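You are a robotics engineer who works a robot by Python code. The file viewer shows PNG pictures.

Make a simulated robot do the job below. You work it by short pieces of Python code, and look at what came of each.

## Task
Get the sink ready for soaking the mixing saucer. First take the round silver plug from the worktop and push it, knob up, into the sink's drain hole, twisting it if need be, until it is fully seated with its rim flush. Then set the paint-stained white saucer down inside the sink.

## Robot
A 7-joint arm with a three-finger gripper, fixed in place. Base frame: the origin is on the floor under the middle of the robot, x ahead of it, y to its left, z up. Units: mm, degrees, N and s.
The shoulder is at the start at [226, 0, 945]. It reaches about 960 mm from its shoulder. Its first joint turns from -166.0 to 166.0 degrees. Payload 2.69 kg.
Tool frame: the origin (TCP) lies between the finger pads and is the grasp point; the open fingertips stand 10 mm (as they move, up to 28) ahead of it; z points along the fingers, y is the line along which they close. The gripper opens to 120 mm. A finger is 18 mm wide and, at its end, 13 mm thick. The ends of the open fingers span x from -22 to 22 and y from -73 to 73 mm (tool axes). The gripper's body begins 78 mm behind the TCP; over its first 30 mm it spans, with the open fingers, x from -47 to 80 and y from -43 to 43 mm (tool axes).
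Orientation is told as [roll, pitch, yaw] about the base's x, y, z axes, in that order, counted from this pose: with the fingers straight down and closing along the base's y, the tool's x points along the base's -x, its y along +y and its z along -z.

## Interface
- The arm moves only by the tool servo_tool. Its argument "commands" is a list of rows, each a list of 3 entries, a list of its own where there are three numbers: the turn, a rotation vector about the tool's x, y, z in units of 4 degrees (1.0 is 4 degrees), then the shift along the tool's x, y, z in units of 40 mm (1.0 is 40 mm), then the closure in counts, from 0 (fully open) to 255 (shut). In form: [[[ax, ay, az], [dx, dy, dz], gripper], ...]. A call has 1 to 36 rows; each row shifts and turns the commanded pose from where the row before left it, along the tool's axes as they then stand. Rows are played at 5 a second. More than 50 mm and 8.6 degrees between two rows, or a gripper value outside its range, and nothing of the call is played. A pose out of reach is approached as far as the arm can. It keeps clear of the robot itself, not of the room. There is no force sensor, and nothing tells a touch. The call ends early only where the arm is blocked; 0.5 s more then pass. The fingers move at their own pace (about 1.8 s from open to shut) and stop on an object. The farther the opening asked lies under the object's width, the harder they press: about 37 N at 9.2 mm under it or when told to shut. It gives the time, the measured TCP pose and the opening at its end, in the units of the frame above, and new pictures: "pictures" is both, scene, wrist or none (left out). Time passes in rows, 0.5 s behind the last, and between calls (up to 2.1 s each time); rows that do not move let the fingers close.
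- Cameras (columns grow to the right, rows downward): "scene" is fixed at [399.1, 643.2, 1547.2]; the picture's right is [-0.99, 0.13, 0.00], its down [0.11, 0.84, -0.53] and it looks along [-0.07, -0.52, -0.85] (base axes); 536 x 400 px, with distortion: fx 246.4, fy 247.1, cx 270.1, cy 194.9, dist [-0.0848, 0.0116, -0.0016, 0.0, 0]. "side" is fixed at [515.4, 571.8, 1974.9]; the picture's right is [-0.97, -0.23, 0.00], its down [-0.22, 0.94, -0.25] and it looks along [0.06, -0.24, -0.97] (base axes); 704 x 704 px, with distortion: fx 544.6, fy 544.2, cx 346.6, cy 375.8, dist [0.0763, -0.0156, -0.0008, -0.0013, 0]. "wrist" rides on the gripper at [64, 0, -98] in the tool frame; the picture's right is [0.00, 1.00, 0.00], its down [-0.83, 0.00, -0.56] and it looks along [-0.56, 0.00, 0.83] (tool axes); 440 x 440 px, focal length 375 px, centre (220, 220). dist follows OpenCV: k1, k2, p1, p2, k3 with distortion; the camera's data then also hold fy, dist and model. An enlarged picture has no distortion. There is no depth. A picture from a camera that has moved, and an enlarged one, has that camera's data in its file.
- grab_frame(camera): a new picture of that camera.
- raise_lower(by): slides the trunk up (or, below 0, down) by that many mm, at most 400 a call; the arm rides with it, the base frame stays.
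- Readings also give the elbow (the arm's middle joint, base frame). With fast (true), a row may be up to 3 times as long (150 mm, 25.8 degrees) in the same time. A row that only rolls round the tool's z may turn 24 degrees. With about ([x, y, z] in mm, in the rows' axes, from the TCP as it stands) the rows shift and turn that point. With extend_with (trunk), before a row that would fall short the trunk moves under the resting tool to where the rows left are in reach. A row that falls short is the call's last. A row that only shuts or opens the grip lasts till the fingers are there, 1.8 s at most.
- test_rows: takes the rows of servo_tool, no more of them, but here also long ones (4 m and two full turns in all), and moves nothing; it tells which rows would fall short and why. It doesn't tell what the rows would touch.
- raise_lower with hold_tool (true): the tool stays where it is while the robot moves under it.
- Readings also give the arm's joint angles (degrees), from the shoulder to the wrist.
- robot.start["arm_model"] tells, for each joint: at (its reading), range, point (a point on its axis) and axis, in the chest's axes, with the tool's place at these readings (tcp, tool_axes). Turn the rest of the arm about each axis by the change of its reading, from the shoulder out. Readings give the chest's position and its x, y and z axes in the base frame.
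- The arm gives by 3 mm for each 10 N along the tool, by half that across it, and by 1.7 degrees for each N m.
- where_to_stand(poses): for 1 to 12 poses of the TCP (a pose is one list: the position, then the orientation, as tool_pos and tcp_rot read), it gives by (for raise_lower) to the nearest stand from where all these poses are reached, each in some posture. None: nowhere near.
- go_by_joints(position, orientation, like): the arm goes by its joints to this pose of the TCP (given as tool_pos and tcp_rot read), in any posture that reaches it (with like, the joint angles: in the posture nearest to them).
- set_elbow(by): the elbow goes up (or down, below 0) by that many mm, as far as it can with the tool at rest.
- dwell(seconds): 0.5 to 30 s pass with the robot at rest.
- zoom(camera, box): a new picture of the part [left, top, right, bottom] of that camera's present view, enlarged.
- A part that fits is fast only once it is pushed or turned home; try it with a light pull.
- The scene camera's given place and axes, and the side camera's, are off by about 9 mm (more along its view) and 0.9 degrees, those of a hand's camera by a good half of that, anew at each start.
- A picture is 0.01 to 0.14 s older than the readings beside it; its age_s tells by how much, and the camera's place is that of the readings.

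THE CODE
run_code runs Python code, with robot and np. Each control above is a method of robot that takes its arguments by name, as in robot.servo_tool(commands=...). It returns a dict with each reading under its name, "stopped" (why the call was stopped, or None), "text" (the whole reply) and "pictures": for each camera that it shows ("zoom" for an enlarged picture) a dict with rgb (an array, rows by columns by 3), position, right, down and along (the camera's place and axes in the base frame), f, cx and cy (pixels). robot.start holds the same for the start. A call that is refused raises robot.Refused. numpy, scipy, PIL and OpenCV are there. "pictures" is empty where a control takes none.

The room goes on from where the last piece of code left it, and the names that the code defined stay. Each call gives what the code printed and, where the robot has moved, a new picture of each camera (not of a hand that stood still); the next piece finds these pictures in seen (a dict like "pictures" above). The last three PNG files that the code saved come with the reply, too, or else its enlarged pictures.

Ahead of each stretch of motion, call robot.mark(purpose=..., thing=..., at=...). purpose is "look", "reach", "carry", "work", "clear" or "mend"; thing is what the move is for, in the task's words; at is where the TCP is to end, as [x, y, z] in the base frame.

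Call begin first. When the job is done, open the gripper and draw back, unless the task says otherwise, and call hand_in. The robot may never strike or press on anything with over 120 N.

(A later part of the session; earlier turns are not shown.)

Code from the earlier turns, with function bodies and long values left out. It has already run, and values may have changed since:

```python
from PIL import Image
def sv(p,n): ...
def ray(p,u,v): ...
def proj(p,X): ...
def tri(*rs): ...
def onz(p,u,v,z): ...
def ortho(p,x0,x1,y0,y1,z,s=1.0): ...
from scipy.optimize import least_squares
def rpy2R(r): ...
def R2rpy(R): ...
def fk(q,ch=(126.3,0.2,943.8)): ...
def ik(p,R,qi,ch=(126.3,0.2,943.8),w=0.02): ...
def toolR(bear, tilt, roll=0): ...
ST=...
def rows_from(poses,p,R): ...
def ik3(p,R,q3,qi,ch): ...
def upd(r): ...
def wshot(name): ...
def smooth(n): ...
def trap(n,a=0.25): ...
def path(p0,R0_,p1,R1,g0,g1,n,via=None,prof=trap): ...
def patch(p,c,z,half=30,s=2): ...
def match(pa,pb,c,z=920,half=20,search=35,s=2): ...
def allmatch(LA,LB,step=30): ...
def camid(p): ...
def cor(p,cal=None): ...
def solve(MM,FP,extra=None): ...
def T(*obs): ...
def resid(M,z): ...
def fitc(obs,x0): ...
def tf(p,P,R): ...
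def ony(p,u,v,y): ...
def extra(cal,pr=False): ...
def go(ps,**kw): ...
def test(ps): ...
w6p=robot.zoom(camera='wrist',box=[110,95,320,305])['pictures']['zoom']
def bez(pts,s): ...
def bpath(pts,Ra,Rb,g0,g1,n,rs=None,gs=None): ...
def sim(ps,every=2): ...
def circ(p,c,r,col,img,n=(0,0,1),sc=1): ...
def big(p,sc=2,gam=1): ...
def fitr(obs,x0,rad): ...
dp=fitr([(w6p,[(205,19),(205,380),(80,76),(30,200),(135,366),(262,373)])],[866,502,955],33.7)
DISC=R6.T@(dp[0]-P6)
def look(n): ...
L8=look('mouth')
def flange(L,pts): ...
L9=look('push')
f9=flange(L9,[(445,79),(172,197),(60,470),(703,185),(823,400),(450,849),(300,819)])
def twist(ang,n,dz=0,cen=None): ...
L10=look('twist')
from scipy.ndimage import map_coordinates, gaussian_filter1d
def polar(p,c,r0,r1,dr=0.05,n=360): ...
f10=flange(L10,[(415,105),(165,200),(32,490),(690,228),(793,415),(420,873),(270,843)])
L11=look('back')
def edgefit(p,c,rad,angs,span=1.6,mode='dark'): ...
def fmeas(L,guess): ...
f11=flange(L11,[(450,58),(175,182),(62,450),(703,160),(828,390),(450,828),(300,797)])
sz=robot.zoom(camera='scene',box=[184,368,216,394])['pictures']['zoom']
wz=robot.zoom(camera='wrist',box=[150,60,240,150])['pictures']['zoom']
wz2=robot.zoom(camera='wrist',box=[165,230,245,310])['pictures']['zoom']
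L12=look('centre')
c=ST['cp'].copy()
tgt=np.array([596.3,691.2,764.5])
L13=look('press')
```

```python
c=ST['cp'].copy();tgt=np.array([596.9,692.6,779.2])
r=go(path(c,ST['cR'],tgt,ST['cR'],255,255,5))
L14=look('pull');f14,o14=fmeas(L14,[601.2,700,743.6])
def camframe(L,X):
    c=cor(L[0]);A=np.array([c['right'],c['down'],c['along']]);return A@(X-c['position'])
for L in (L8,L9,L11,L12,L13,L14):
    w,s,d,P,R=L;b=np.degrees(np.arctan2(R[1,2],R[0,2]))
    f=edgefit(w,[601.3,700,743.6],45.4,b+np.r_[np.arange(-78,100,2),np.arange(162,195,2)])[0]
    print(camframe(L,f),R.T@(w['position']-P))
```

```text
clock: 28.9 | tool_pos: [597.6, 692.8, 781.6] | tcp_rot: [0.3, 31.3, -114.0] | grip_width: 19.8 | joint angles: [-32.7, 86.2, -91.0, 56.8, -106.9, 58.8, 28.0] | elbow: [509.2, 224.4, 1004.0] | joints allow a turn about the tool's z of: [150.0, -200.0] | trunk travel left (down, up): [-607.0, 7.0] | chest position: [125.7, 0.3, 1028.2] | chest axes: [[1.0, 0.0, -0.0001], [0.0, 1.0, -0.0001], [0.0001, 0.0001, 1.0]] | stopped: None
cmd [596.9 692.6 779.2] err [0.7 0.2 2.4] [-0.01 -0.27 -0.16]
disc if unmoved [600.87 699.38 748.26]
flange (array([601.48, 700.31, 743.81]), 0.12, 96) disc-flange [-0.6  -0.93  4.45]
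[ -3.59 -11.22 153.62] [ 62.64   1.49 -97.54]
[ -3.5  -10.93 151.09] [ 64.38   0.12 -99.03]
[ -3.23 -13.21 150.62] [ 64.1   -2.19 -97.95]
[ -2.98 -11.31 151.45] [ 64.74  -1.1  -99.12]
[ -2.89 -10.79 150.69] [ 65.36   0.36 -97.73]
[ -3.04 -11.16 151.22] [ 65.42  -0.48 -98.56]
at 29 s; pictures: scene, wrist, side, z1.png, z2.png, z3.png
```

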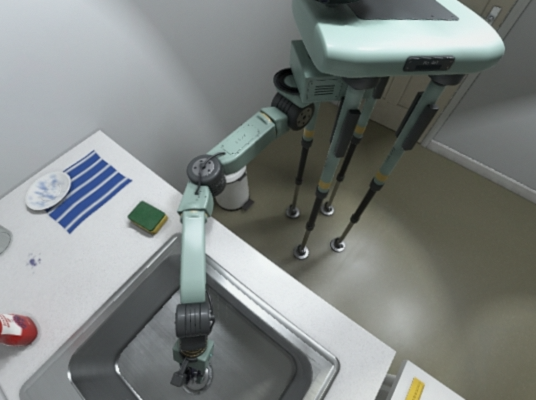

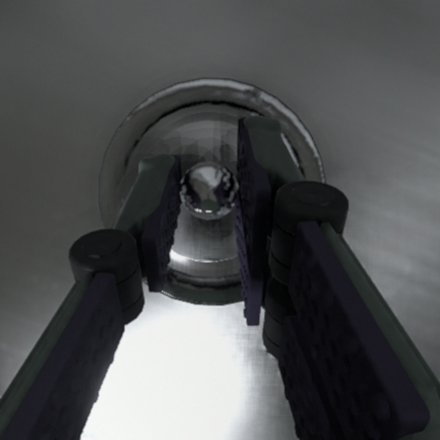

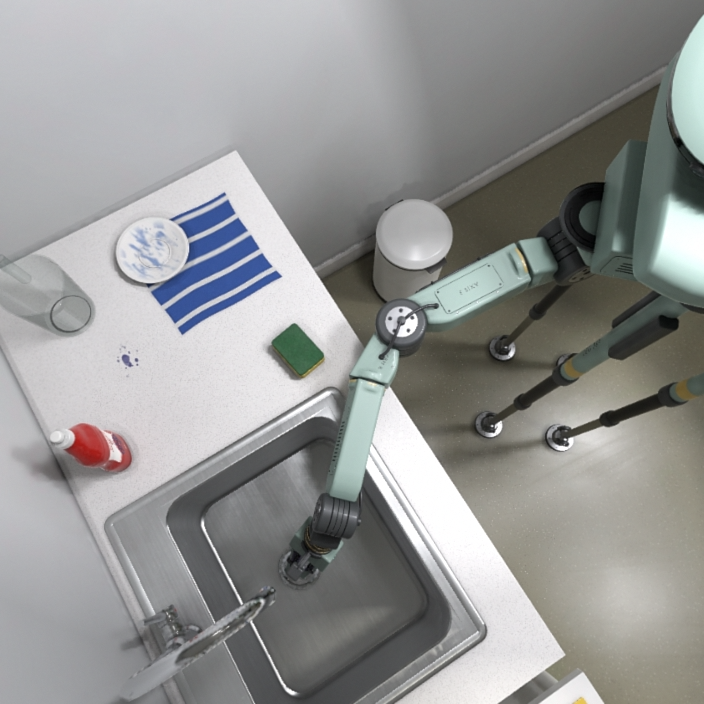

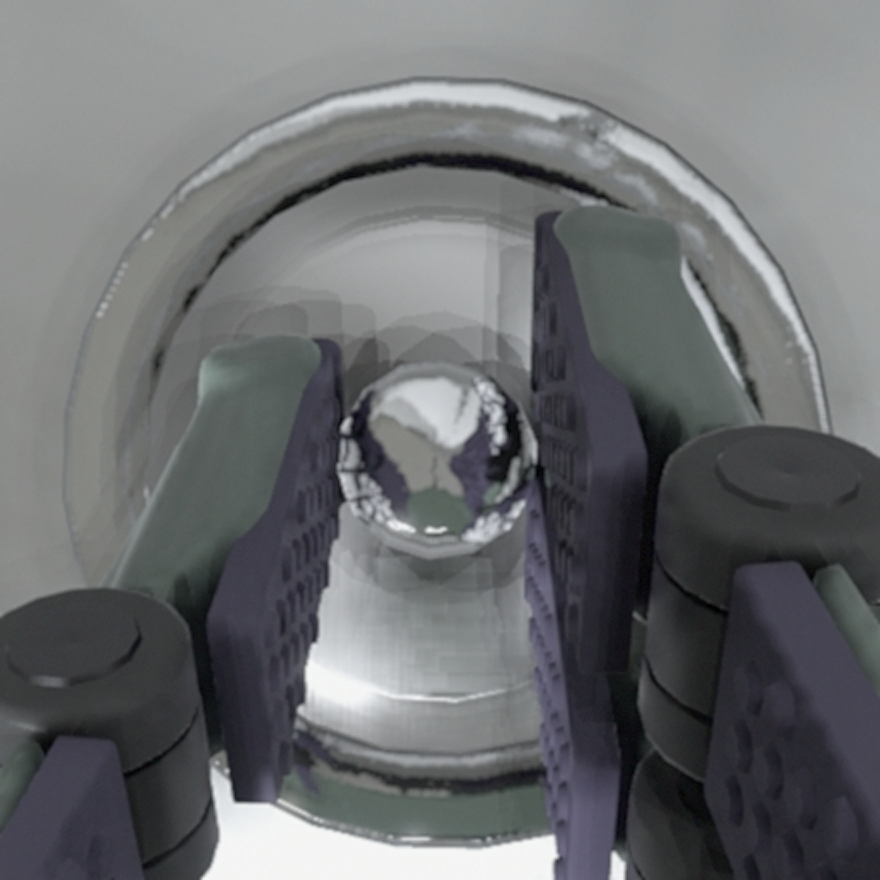

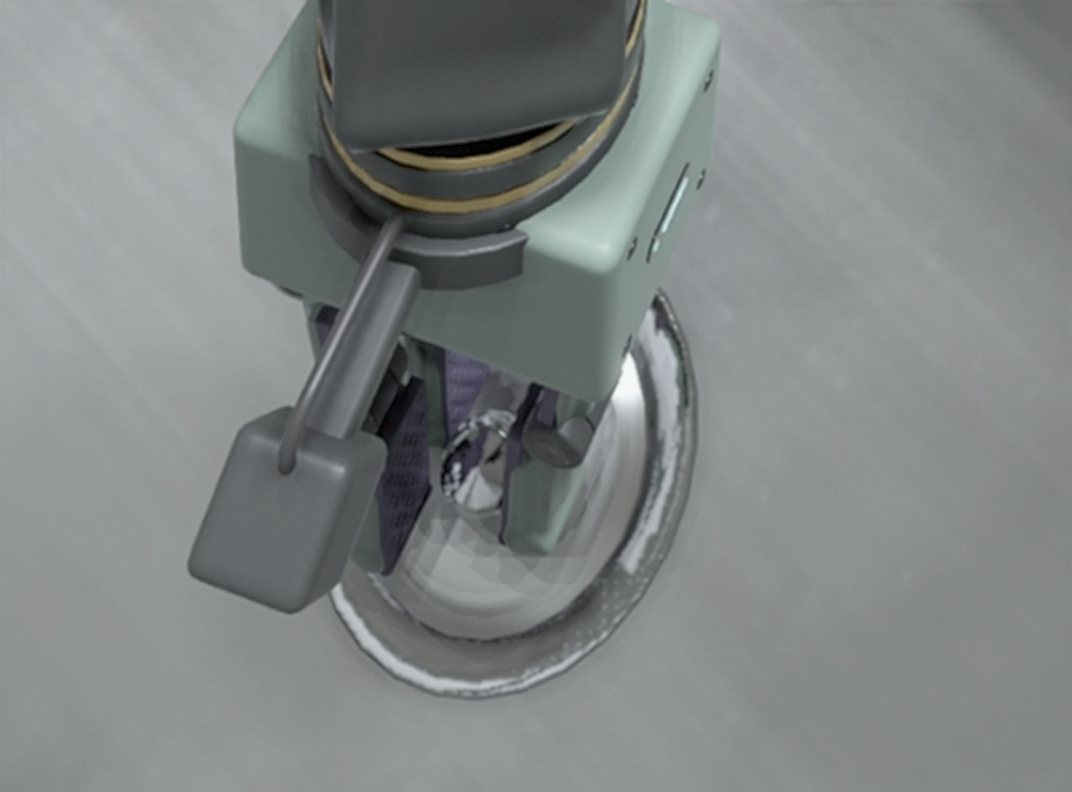

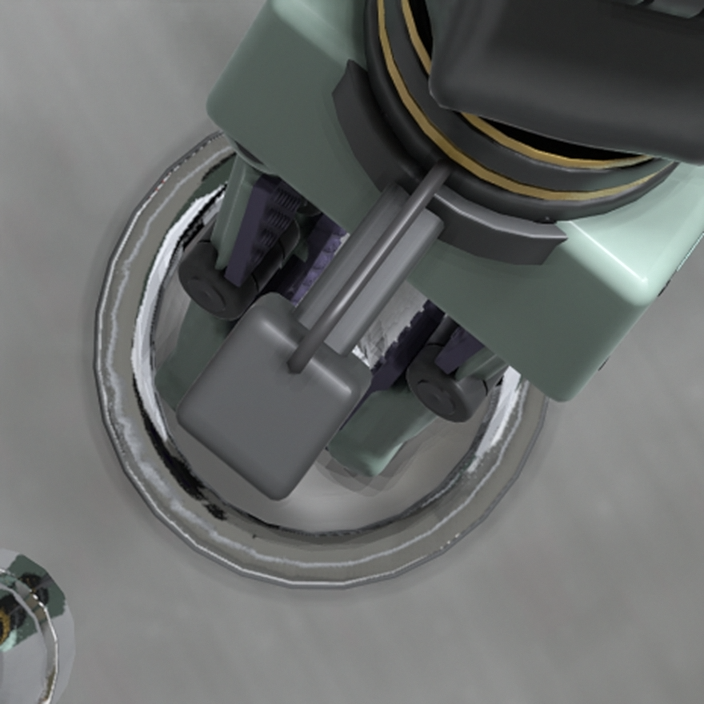

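```python
c=ST['cp'].copy();tgt=c+[0,0,2.4]
r=go(path(c,ST['cR'],tgt,ST['cR'],255,255,2))
L15=look('pull2')
def fc(L):
    w,s,d,P,R=L;b=np.degrees(np.arctan2(R[1,2],R[0,2]))
    f=edgefit(w,[601.3,700,743.6],45.4,b+np.r_[np.arange(-78,100,2),np.arange(162,195,2)])[0]
    return camframe(L,f)
print('flange in camera',fc(L15),'disc in camera',camframe((w6p,),dp[0]))
```

```text
clock: 29.4 | tool_pos: [598.5, 693.7, 784.8] | tcp_rot: [0.2, 31.3, -114.0] | grip_width: 19.8 | joint angles: [-32.6, 86.4, -90.9, 56.9, -106.8, 59.0, 27.9] | elbow: [509.9, 221.3, 1005.3] | joints allow a turn about the tool's z of: [150.0, -200.0] | trunk travel left (down, up): [-607.0, 7.0] | chest position: [125.7, 0.3, 1028.4] | chest axes: [[1.0, 0.0, 0.0], [0.0, 1.0, 0.0], [0.0, 0.0, 1.0]] | stopped: None
cmd [596.9 692.6 781.6] err [1.6 1.1 3.2] [ 0.02 -0.2  -0.1 ]
disc if unmoved [601.72 700.3  751.46]
flange in camera [ -2.91 -11.43 153.87] disc in camera [ -3.79 -11.18 146.85]
at 29 s; pictures: scene, wrist, side, z1.png, z2.png, z3.png
```

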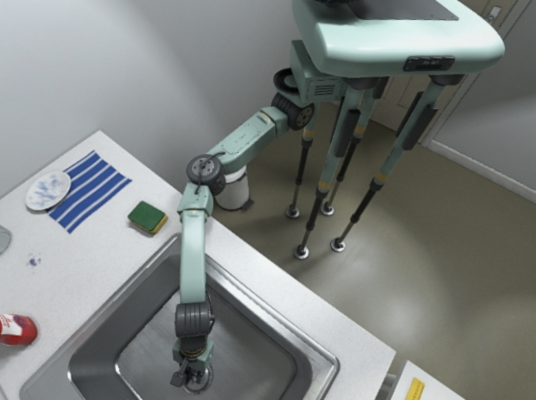

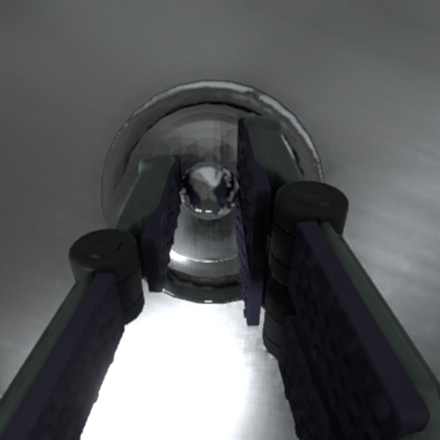

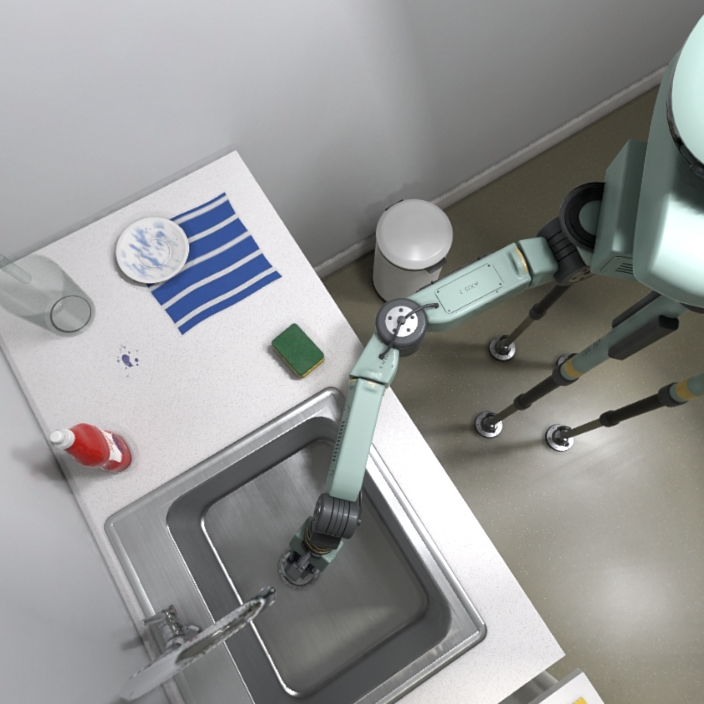

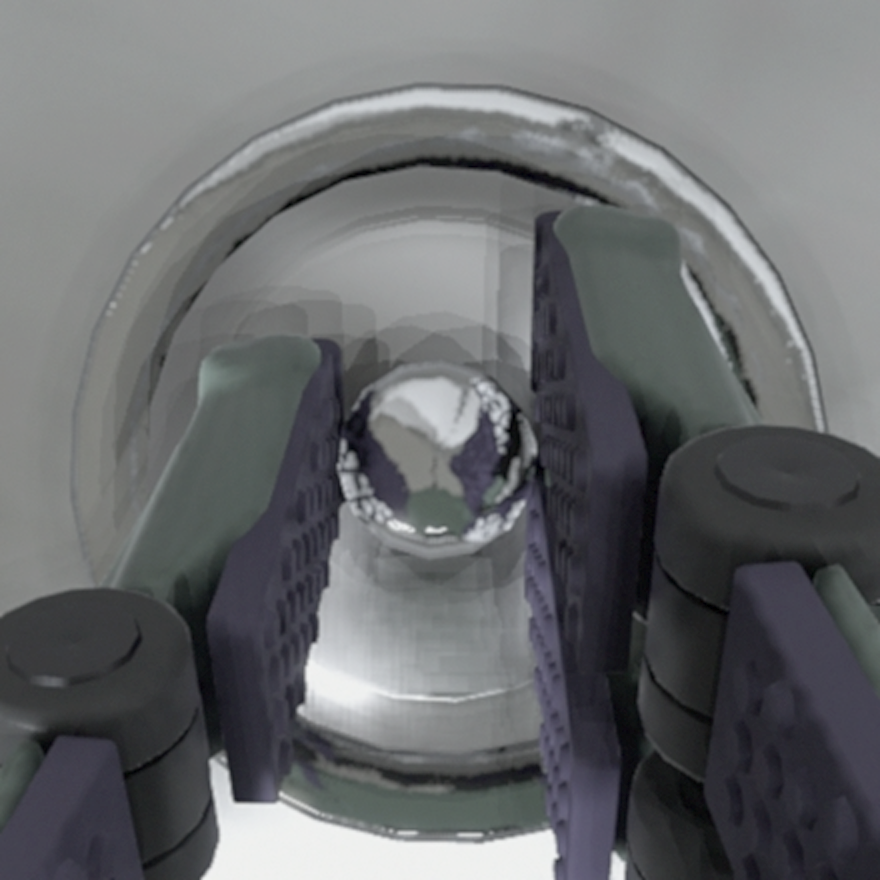

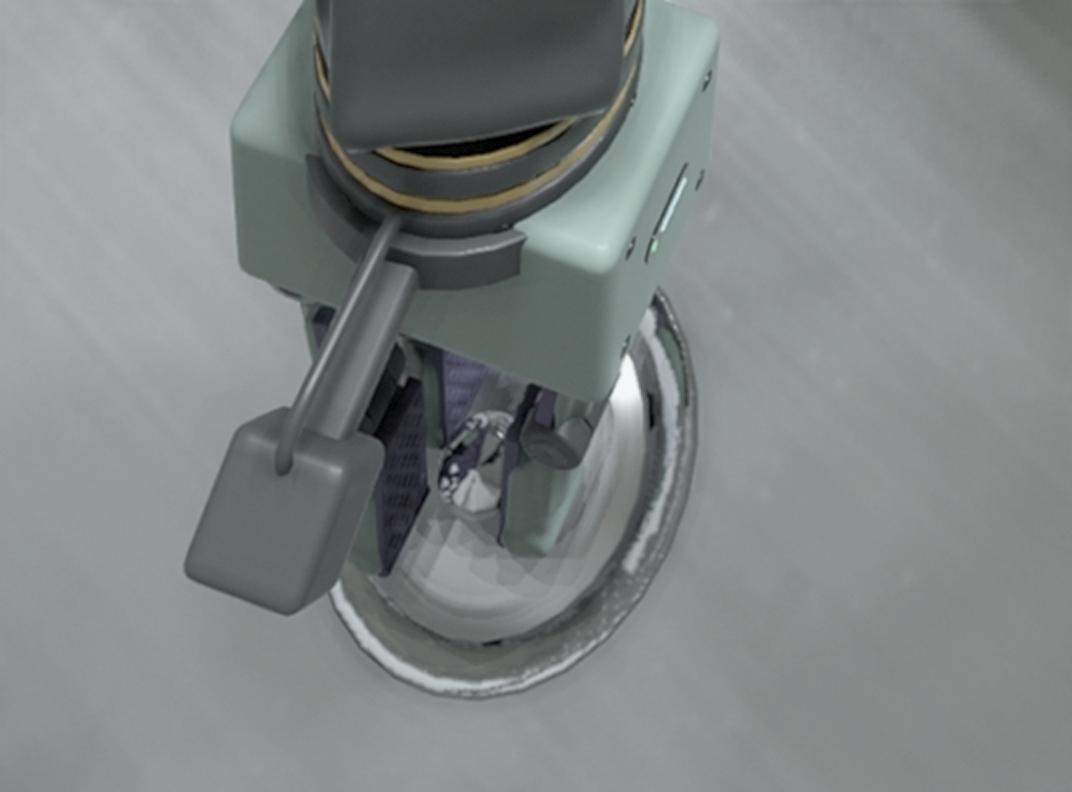

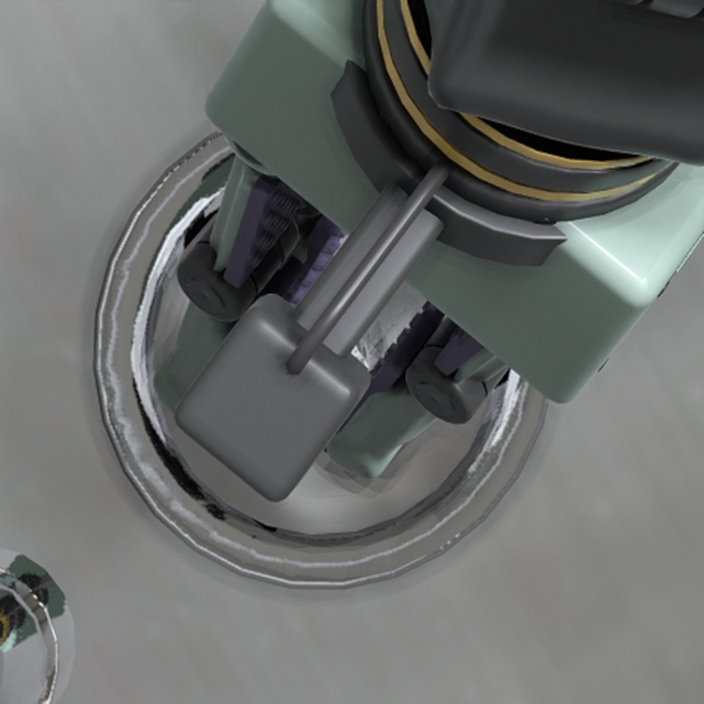

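```python
CEN=np.array([597.7,692.25,779.2])+toolR(66,31.2,180)@DISC   # command that centres the plug, just touching
def ppose(b,load,sgn=0,k=1,add=(0,0)):
    R=toolR(b,31.2,180);f=np.array([np.cos(np.radians(b)),np.sin(np.radians(b)),0]);l=np.array([-f[1],f[0],0])
    dr=load*((0.088*f+0.069*l)+sgn*k*(0.285*f-0.183*l))
    return (CEN-R@DISC-dr-[0,0,load]+[add[0],add[1],0],R,255)
ps=[ppose(66,0.5),ppose(66,3.5),ppose(66,6)]
for s in trap(10): ps.append(ppose(66+30*s,6,-1,min(1,30*s/8)))
test(ps+[ppose(b,6,1) for b in (80,60,40,26)]);sim(ps+[ppose(b,6,1) for b in (80,60,40,26)],4)
r=go(ps)
L16=look('ccw');print('flange in camera',fc(L16),'(centred: -3.8, -11.4)')
```

```text
every row is in reach
[598. 692. 779.] [ -32.   86.  -91.   57. -107.   59.   28.] 0.0 el [ 510.  222. 1002.] wr [548. 581. 980.]
[599. 692. 773.] [ -32.   85.  -91.   57. -106.   58.   23.] 0.0 el [512. 220. 997.] wr [555. 578. 975.]
[602. 693. 773.] [-32.  83. -86.  51. -97.  58.  -3.] 0.0 el [511. 219. 987.] wr [591. 571. 975.]
[603. 693. 773.] [-34.  82. -82.  44. -90.  60. -22.] 0.0 el [503. 228. 983.] wr [616. 572. 975.]
[592. 695. 773.] [ -46.   86.  -93.   44. -120.   73.   70.] 0.0 el [ 450.  283. 1004.] wr [482. 642. 975.]
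clock: 32.2 | tool_pos: [605.0, 693.6, 781.7] | tcp_rot: [0.7, 31.3, -84.3] | grip_width: 19.8 | joint angles: [-33.7, 82.9, -82.5, 44.5, -90.3, 60.3, -20.4] | elbow: [502.9, 226.7, 988.8] | joints allow a turn about the tool's z of: [190.0, -150.0] | trunk travel left (down, up): [-607.0, 7.0] | chest position: [125.6, 0.5, 1027.2] | chest axes: [[1.0, 0.0, 0.0006], [0.0, 1.0, 0.0009], [-0.0006, -0.0009, 1.0]] | stopped: None
cmd [602.79 692.92 773.2 ] err [2.21 0.68 8.5 ] [ 0.16 -0.59 -0.66]
disc if unmoved [604.81 700.96 748.36]
flange in camera [ -6.9  -10.72 153.69] (centred: -3.8, -11.4)
at 32 s; pictures: scene, wrist, side, z1.png, z2.png, z3.png
```

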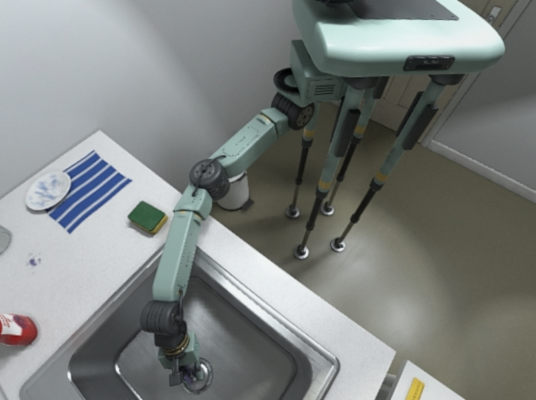

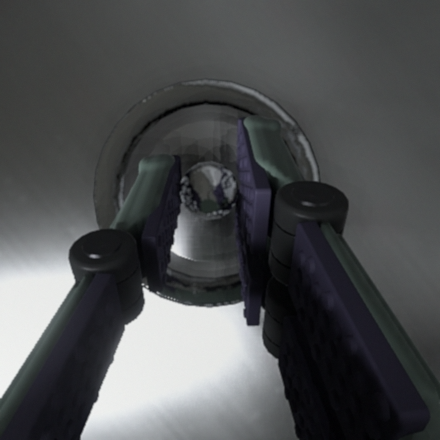

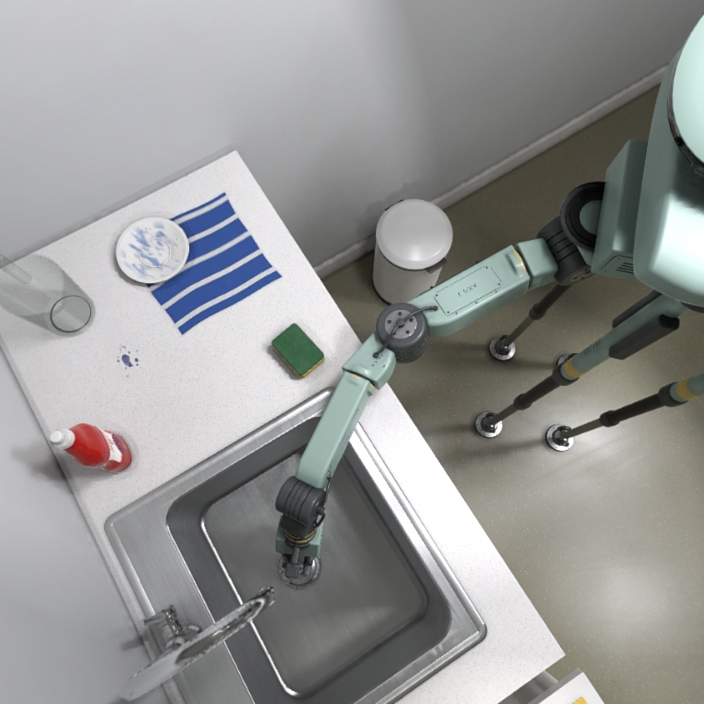

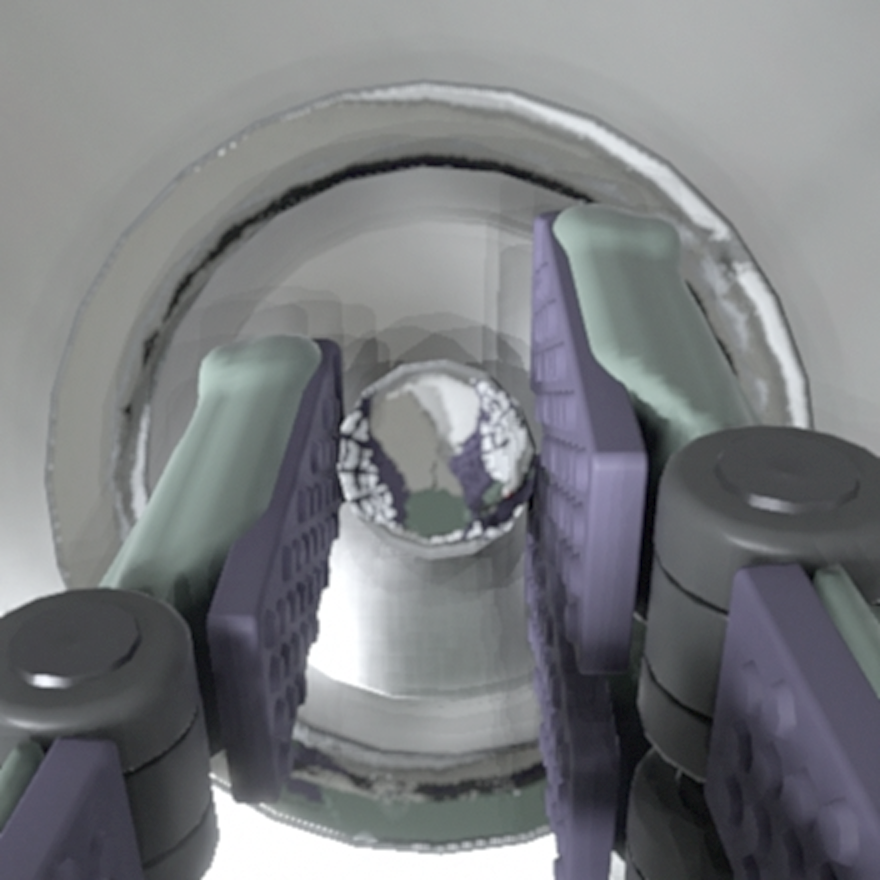

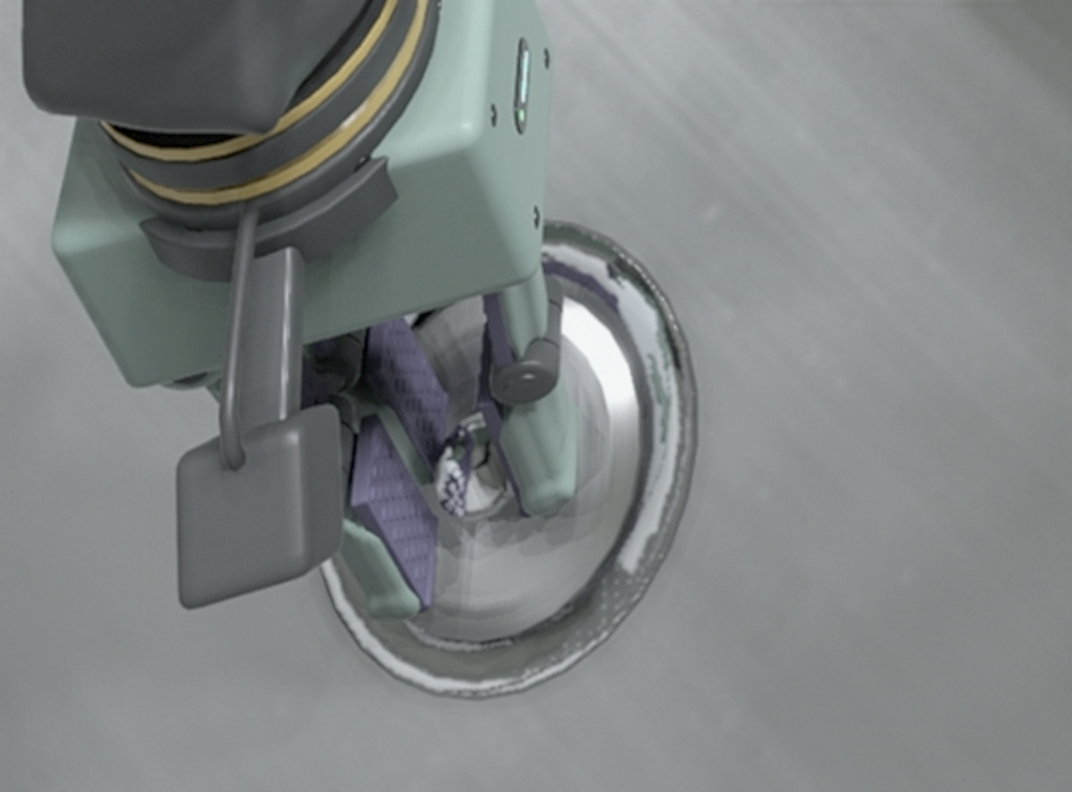

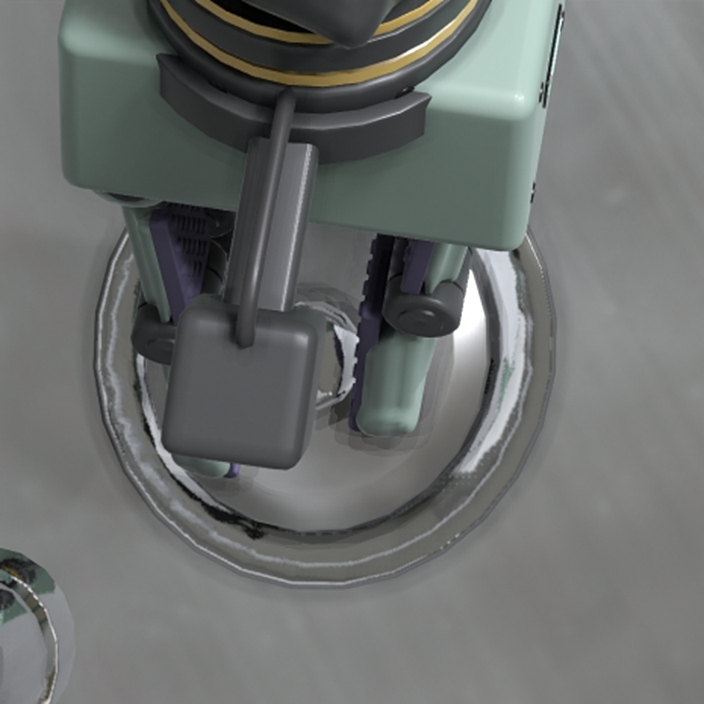

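```python
ps=[]
for s in trap(18,0.15):
    a=68*s;ps.append(ppose(96-a,6,1,-1+2*min(1,a/10)))
r=go(ps)
L17=look('cw');print('flange in camera',fc(L17),'(centred: -3.8, -11.4)')
```

```text
clock: 36.1 | tool_pos: [595.1, 696.1, 781.6] | tcp_rot: [0.8, 31.8, -151.4] | grip_width: 19.8 | joint angles: [-45.4, 88.4, -96.1, 45.2, -116.6, 71.5, 68.4] | elbow: [455.2, 282.6, 1013.0] | joints allow a turn about the tool's z of: [110.0, -240.0] | trunk travel left (down, up): [-607.0, 7.0] | chest position: [125.7, 0.7, 1027.2] | chest axes: [[1.0, 0.0, 0.0004], [0.0, 1.0, 0.0007], [-0.0004, -0.0007, 1.0]] | stopped: None
cmd [592.   695.11 773.2 ] err [3.1  0.99 8.4 ] [-0.32 -0.85  0.18]
disc if unmoved [602.09 699.23 748.33]
flange in camera [ -7.03 -10.64 152.04] (centred: -3.8, -11.4)
at 36 s; pictures: scene, wrist, side, z1.png, z2.png, z3.png
```

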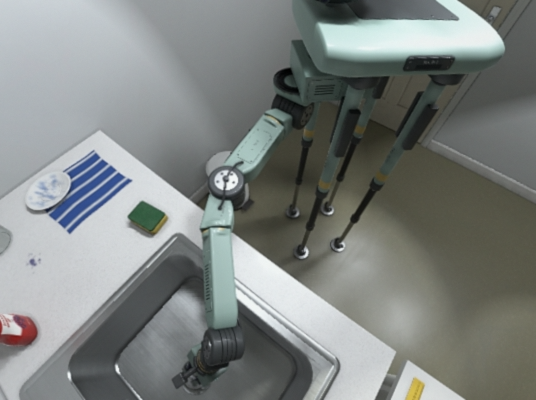

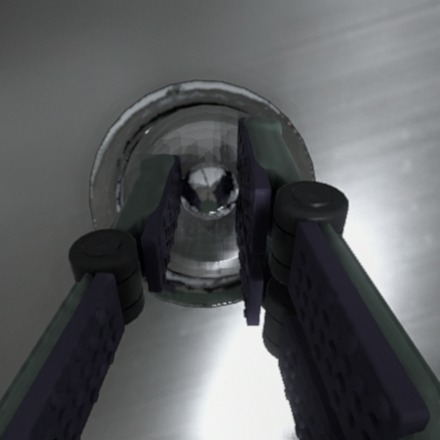

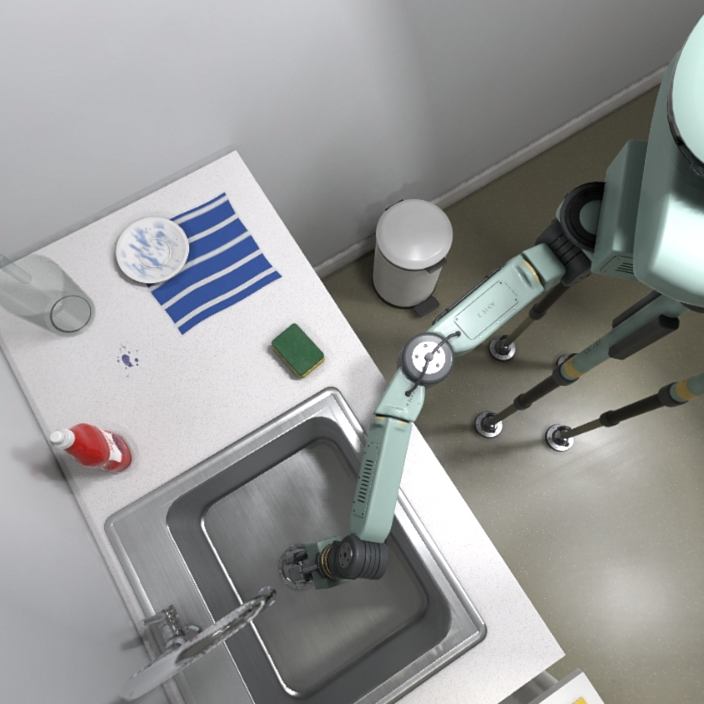

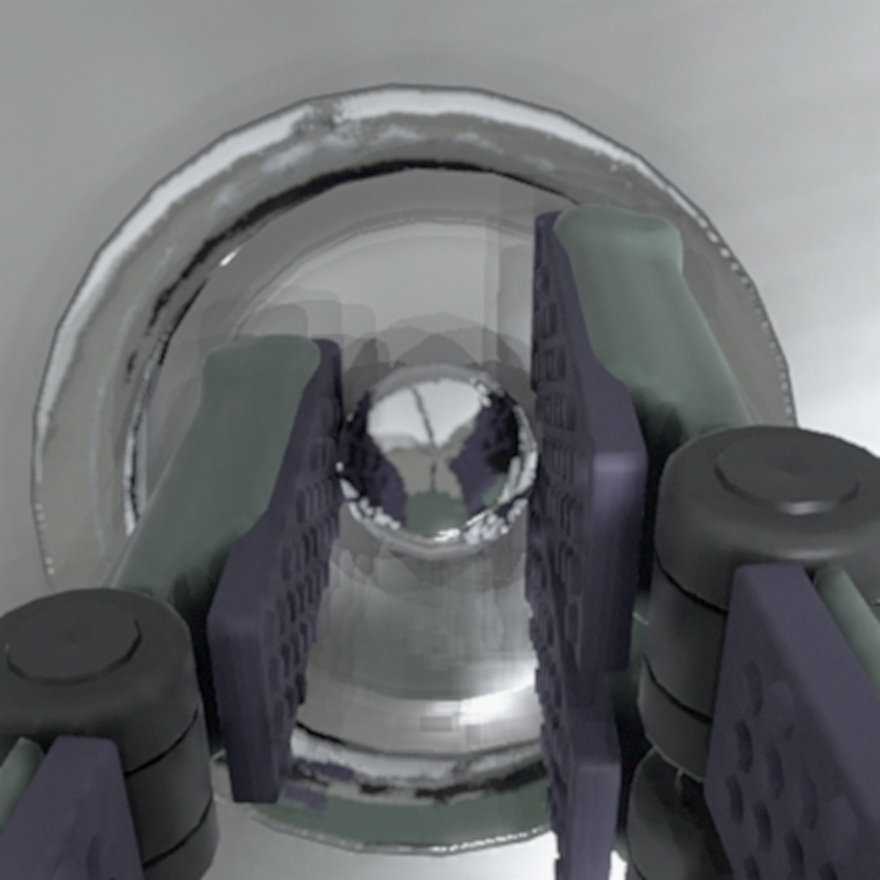

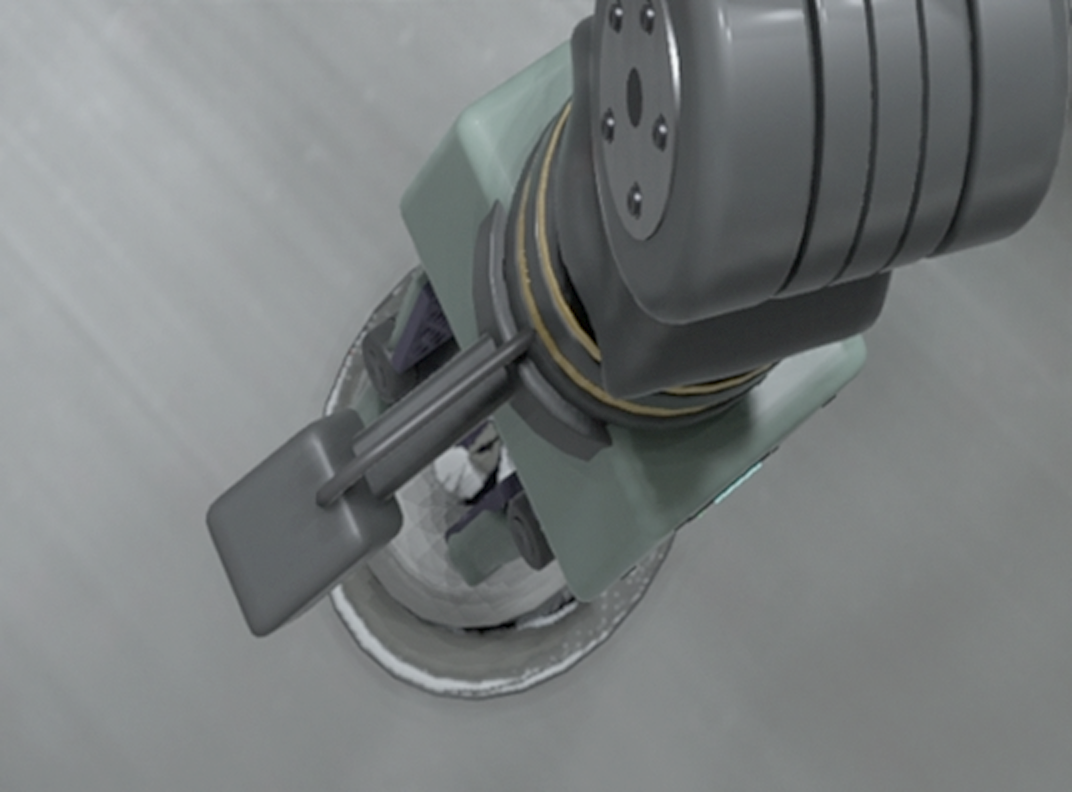

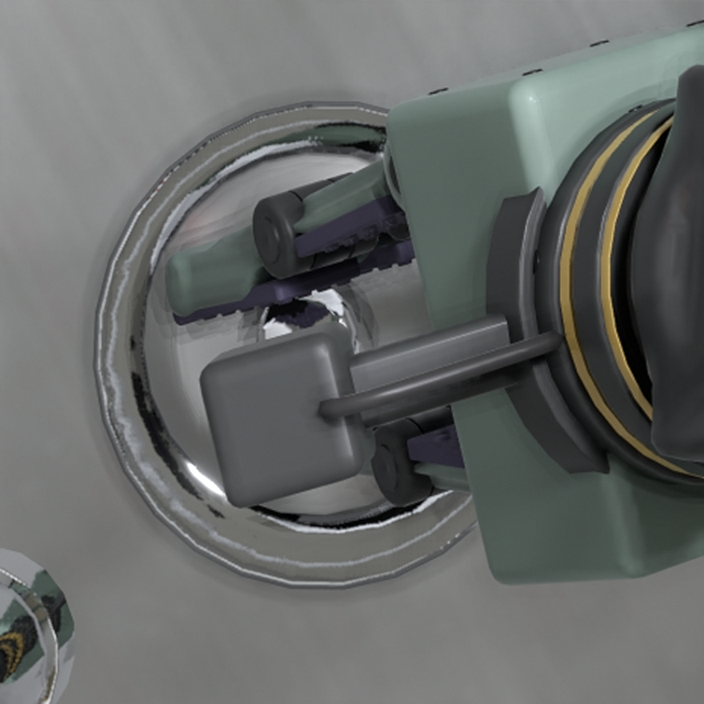

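```python
b=28;fv=np.array([np.cos(np.radians(b)),np.sin(np.radians(b)),0]);lv=np.array([-fv[1],fv[0],0])
P,Q,g=ppose(b,-0.6,add=(3.0*lv-0.4*fv)[:2])
c=ST['cp'].copy()
r=go(path(c,ST['cR'],P,Q,255,255,4,via=c+[0,0,6]))
L18=look('unload')
def fc2(L,show=False):
    # outer edge of the flange, in the camera's own frame
    w,s,d,P,R=L;b=np.degrees(np.arctan2(R[1,2],R[0,2]))
    angs=b+np.r_[np.arange(-78,-45,2),np.arange(-22,100,2),np.arange(164,195,2)]
    best=None
    for dx in (-3,0,3):
        for dy in (-3,0,3):
            c=np.array([601.3+dx,700+dy,743.6])
            try:
                for sp in (3,1.5,1.0):
                    A,rr,t=polar(w,c,45.6-sp-2,45.6+sp+2,0.04,360);A=gaussian_filter1d(A,2.5,axis=0);G=np.abs(np.gradient(A,axis=0))
                    pts=[]
                    for a in angs:
                        i=int(round(a))%360;m=np.abs(rr-45.6)<sp;gcol=G[:,i]*m
                        pk=[j for j in range(1,len(rr)-1) if gcol[j]>=gcol[j-1] and gcol[j]>gcol[j+1] and gcol[j]>max(0.35,0.25*gcol.max())]
                        if pk: pts.append(c+rr[pk[-1]]*np.array([np.cos(t[i]),np.sin(t[i]),0]))
                    pts=np.array(pts);o=cor(w)['position']
                    def f(x):
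                        X=o+(pts-o)*((x[2]-o[2])/(pts[:,2]-o[2]))[:,None];return np.linalg.norm(X[:,:2]-x[:2],axis=1)-45.6
                    rs=least_squares(f,c,loss='cauchy',f_scale=0.15);c=rs.x
                sc=(np.abs(rs.fun)<0.25).sum()
                if best is None or sc>best[0]: best=(sc,c)
            except Exception as e: pass
    return camframe(L,best[1]),best[0]
for n,L in (('L8',L8),('L9',L9),('L10',L10),('L11',L11),('L12',L12),('L13',L13),('L14',L14),('L15',L15),('L16',L16),('L17',L17),('L18',L18)): print(n,*fc2(L))
```

```text
clock: 37.1 | tool_pos: [595.8, 698.9, 783.0] | tcp_rot: [0.2, 31.4, -151.8] | grip_width: 19.8 | joint angles: [-46.0, 88.4, -95.8, 44.0, -116.0, 71.4, 68.0] | elbow: [448.7, 283.7, 1009.8] | joints allow a turn about the tool's z of: [110.0, -240.0] | trunk travel left (down, up): [-607.0, 7.0] | chest position: [127.7, -0.0, 1026.6] | chest axes: [[1.0, 0.0, 0.0], [0.0, 1.0, 0.0], [0.0, 0.0, 1.0]] | stopped: None
cmd [592.56 698.08 779.8 ] err [3.24 0.82 3.2 ] [-0.06 -0.26  0.1 ]
disc if unmoved [602.44 702.17 749.67]
L8 [ -3.56 -10.89 152.69] 94
L9 [ -3.46 -10.59 150.15] 94
L10 [ -6.59  -7.42 149.81] 87
L11 [ -3.21 -13.01 150.03] 93
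L12 [ -2.88 -10.76 150.08] 93
L13 [ -2.86 -10.57 150.02] 94
L14 [ -2.97 -10.75 150.18] 94
L15 [ -2.83 -10.91 152.52] 93
L16 [ -4.86 -10.23 150.02] 93
L17 [ -6.69  -9.94 150.1 ] 94
L18 [ -2.8  -10.   150.28] 94
at 37 s; pictures: scene, wrist, side, z1.png, z2.png, z3.png
```

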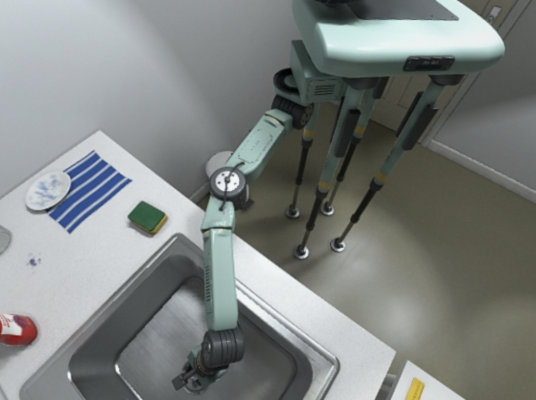

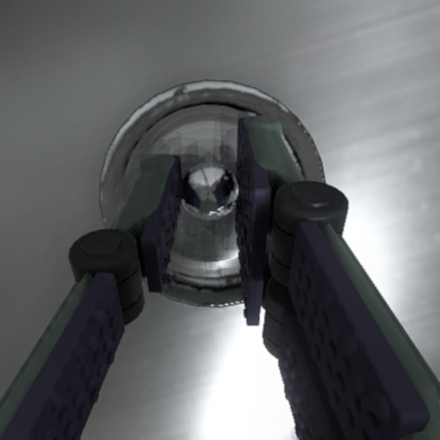

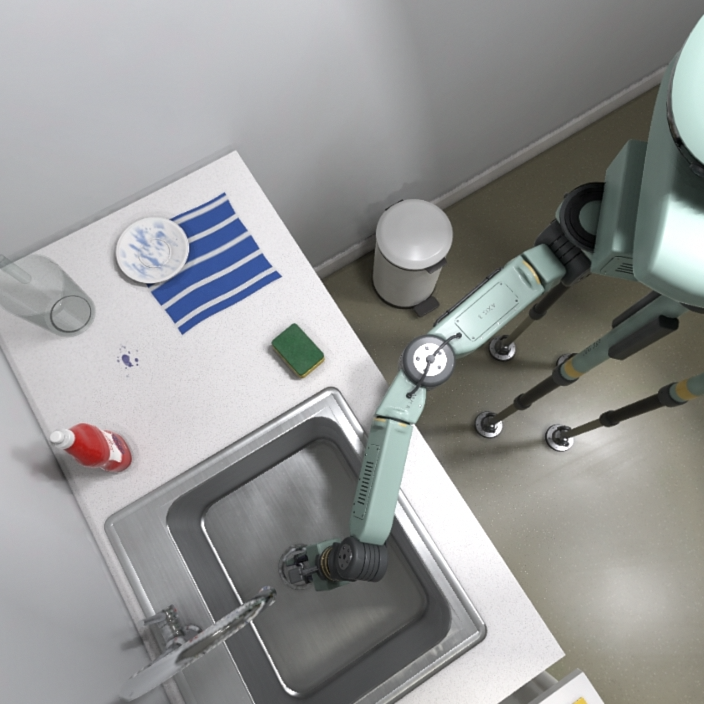

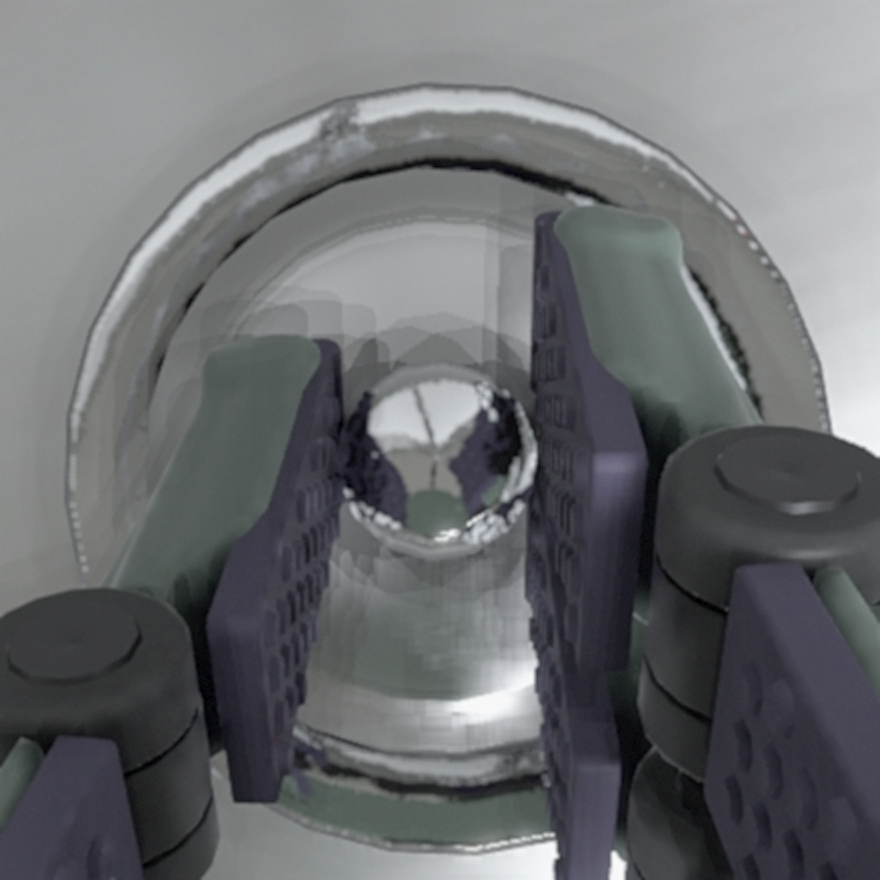

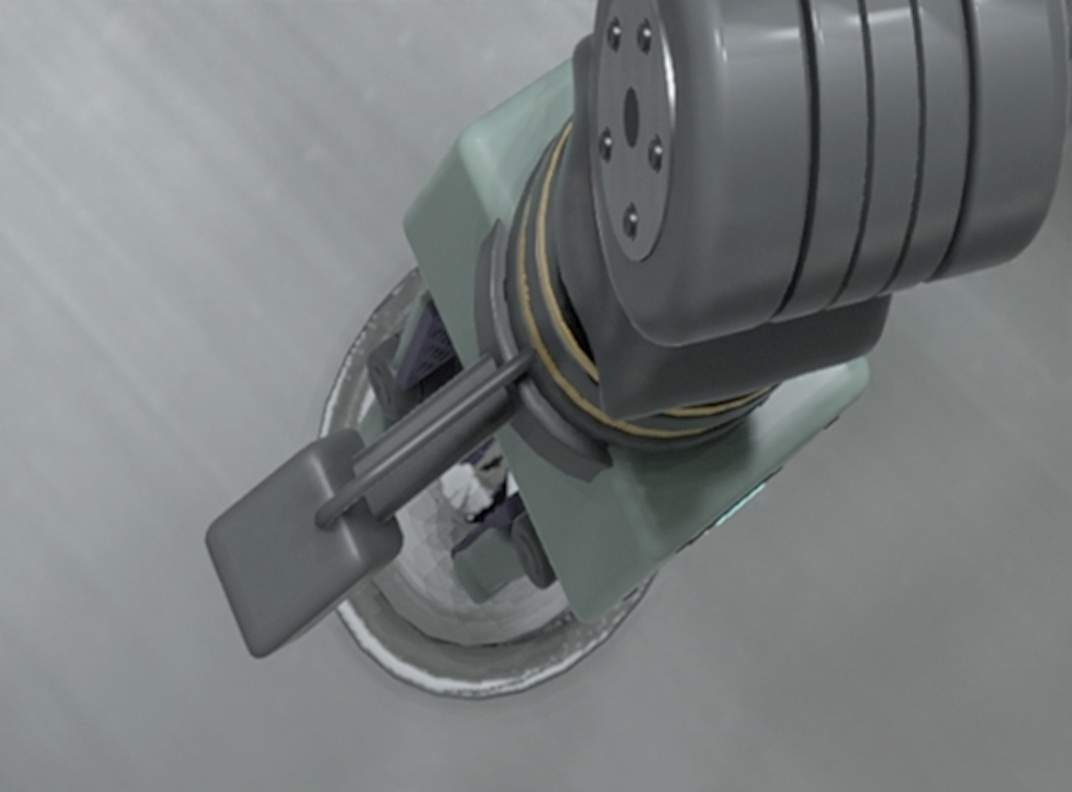

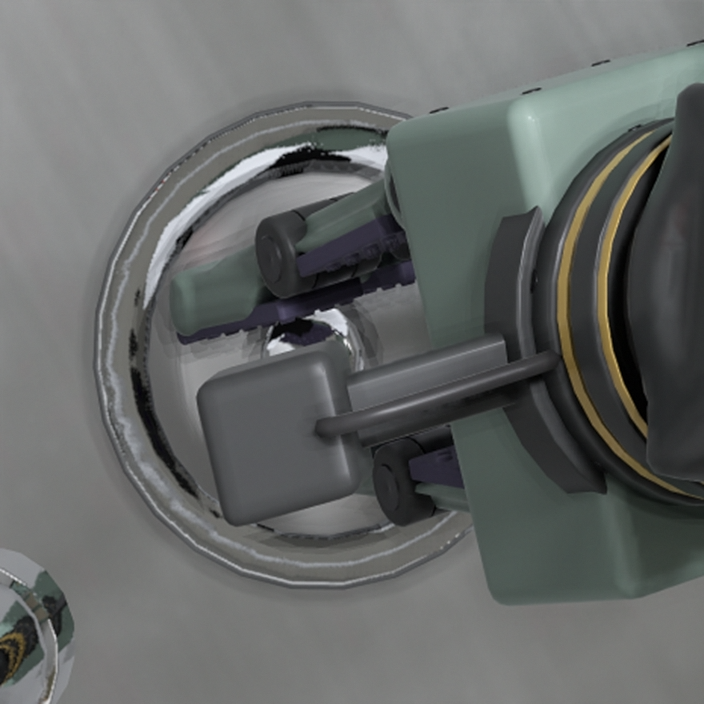

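```python
c0=ST['cp']-0.9*lv-0.85*fv;Q=ST['cR']
def ld(x): return (c0-[0,0,0.2+x]-x*0.1*fv,Q,255)
r=go([(c0,Q,255),ld(2),ld(7),ld(12),ld(15),ld(15),ld(15)])
L19=look('press2');print(*fc2(L19))
r=go([ld(10),ld(4),ld(0),(c0+[0,0,0.6],Q,255)])
L20=look('pull3');print(*fc2(L20))
```

```text
clock: 38.6 | tool_pos: [593.5, 698.0, 782.8] | tcp_rot: [0.5, 32.2, -151.6] | grip_width: 19.8 | joint angles: [-46.0, 88.2, -96.2, 44.6, -116.9, 71.2, 68.8] | elbow: [446.6, 287.0, 1011.3] | joints allow a turn about the tool's z of: [110.0, -240.0] | trunk travel left (down, up): [-607.0, 7.0] | chest position: [125.7, -0.5, 1027.8] | chest axes: [[1.0, 0.0, 0.0013], [0.0, 1.0, 0.0013], [-0.0013, -0.0013, 1.0]] | stopped: None
cmd [590.91 696.18 764.6 ] err [ 2.59  1.82 18.2 ] [ 0.1  -1.08  0.14]
disc if unmoved [600.62 701.36 749.58]
[ -3.1  -10.57 150.09] 94
clock: 39.5 | tool_pos: [593.9, 697.9, 783.1] | tcp_rot: [0.3, 31.6, -151.7] | grip_width: 19.8 | joint angles: [-45.8, 88.4, -95.9, 44.6, -116.1, 71.4, 68.2] | elbow: [450.5, 280.6, 1015.7] | joints allow a turn about the tool's z of: [110.0, -240.0] | trunk travel left (down, up): [-607.0, 7.0] | chest position: [124.3, 0.2, 1027.6] | chest axes: [[1.0, 0.0, 0.0002], [0.0, 1.0, 0.0], [-0.0002, 0.0, 1.0]] | stopped: None
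cmd [592.23 696.88 780.4 ] err [1.67 1.02 2.7 ] [-0.04 -0.47  0.14]
disc if unmoved [600.67 701.19 749.8 ]
[ -3.22 -10.83 150.27] 94
at 40 s; pictures: scene, wrist, side, z1.png, z2.png, z3.png
```

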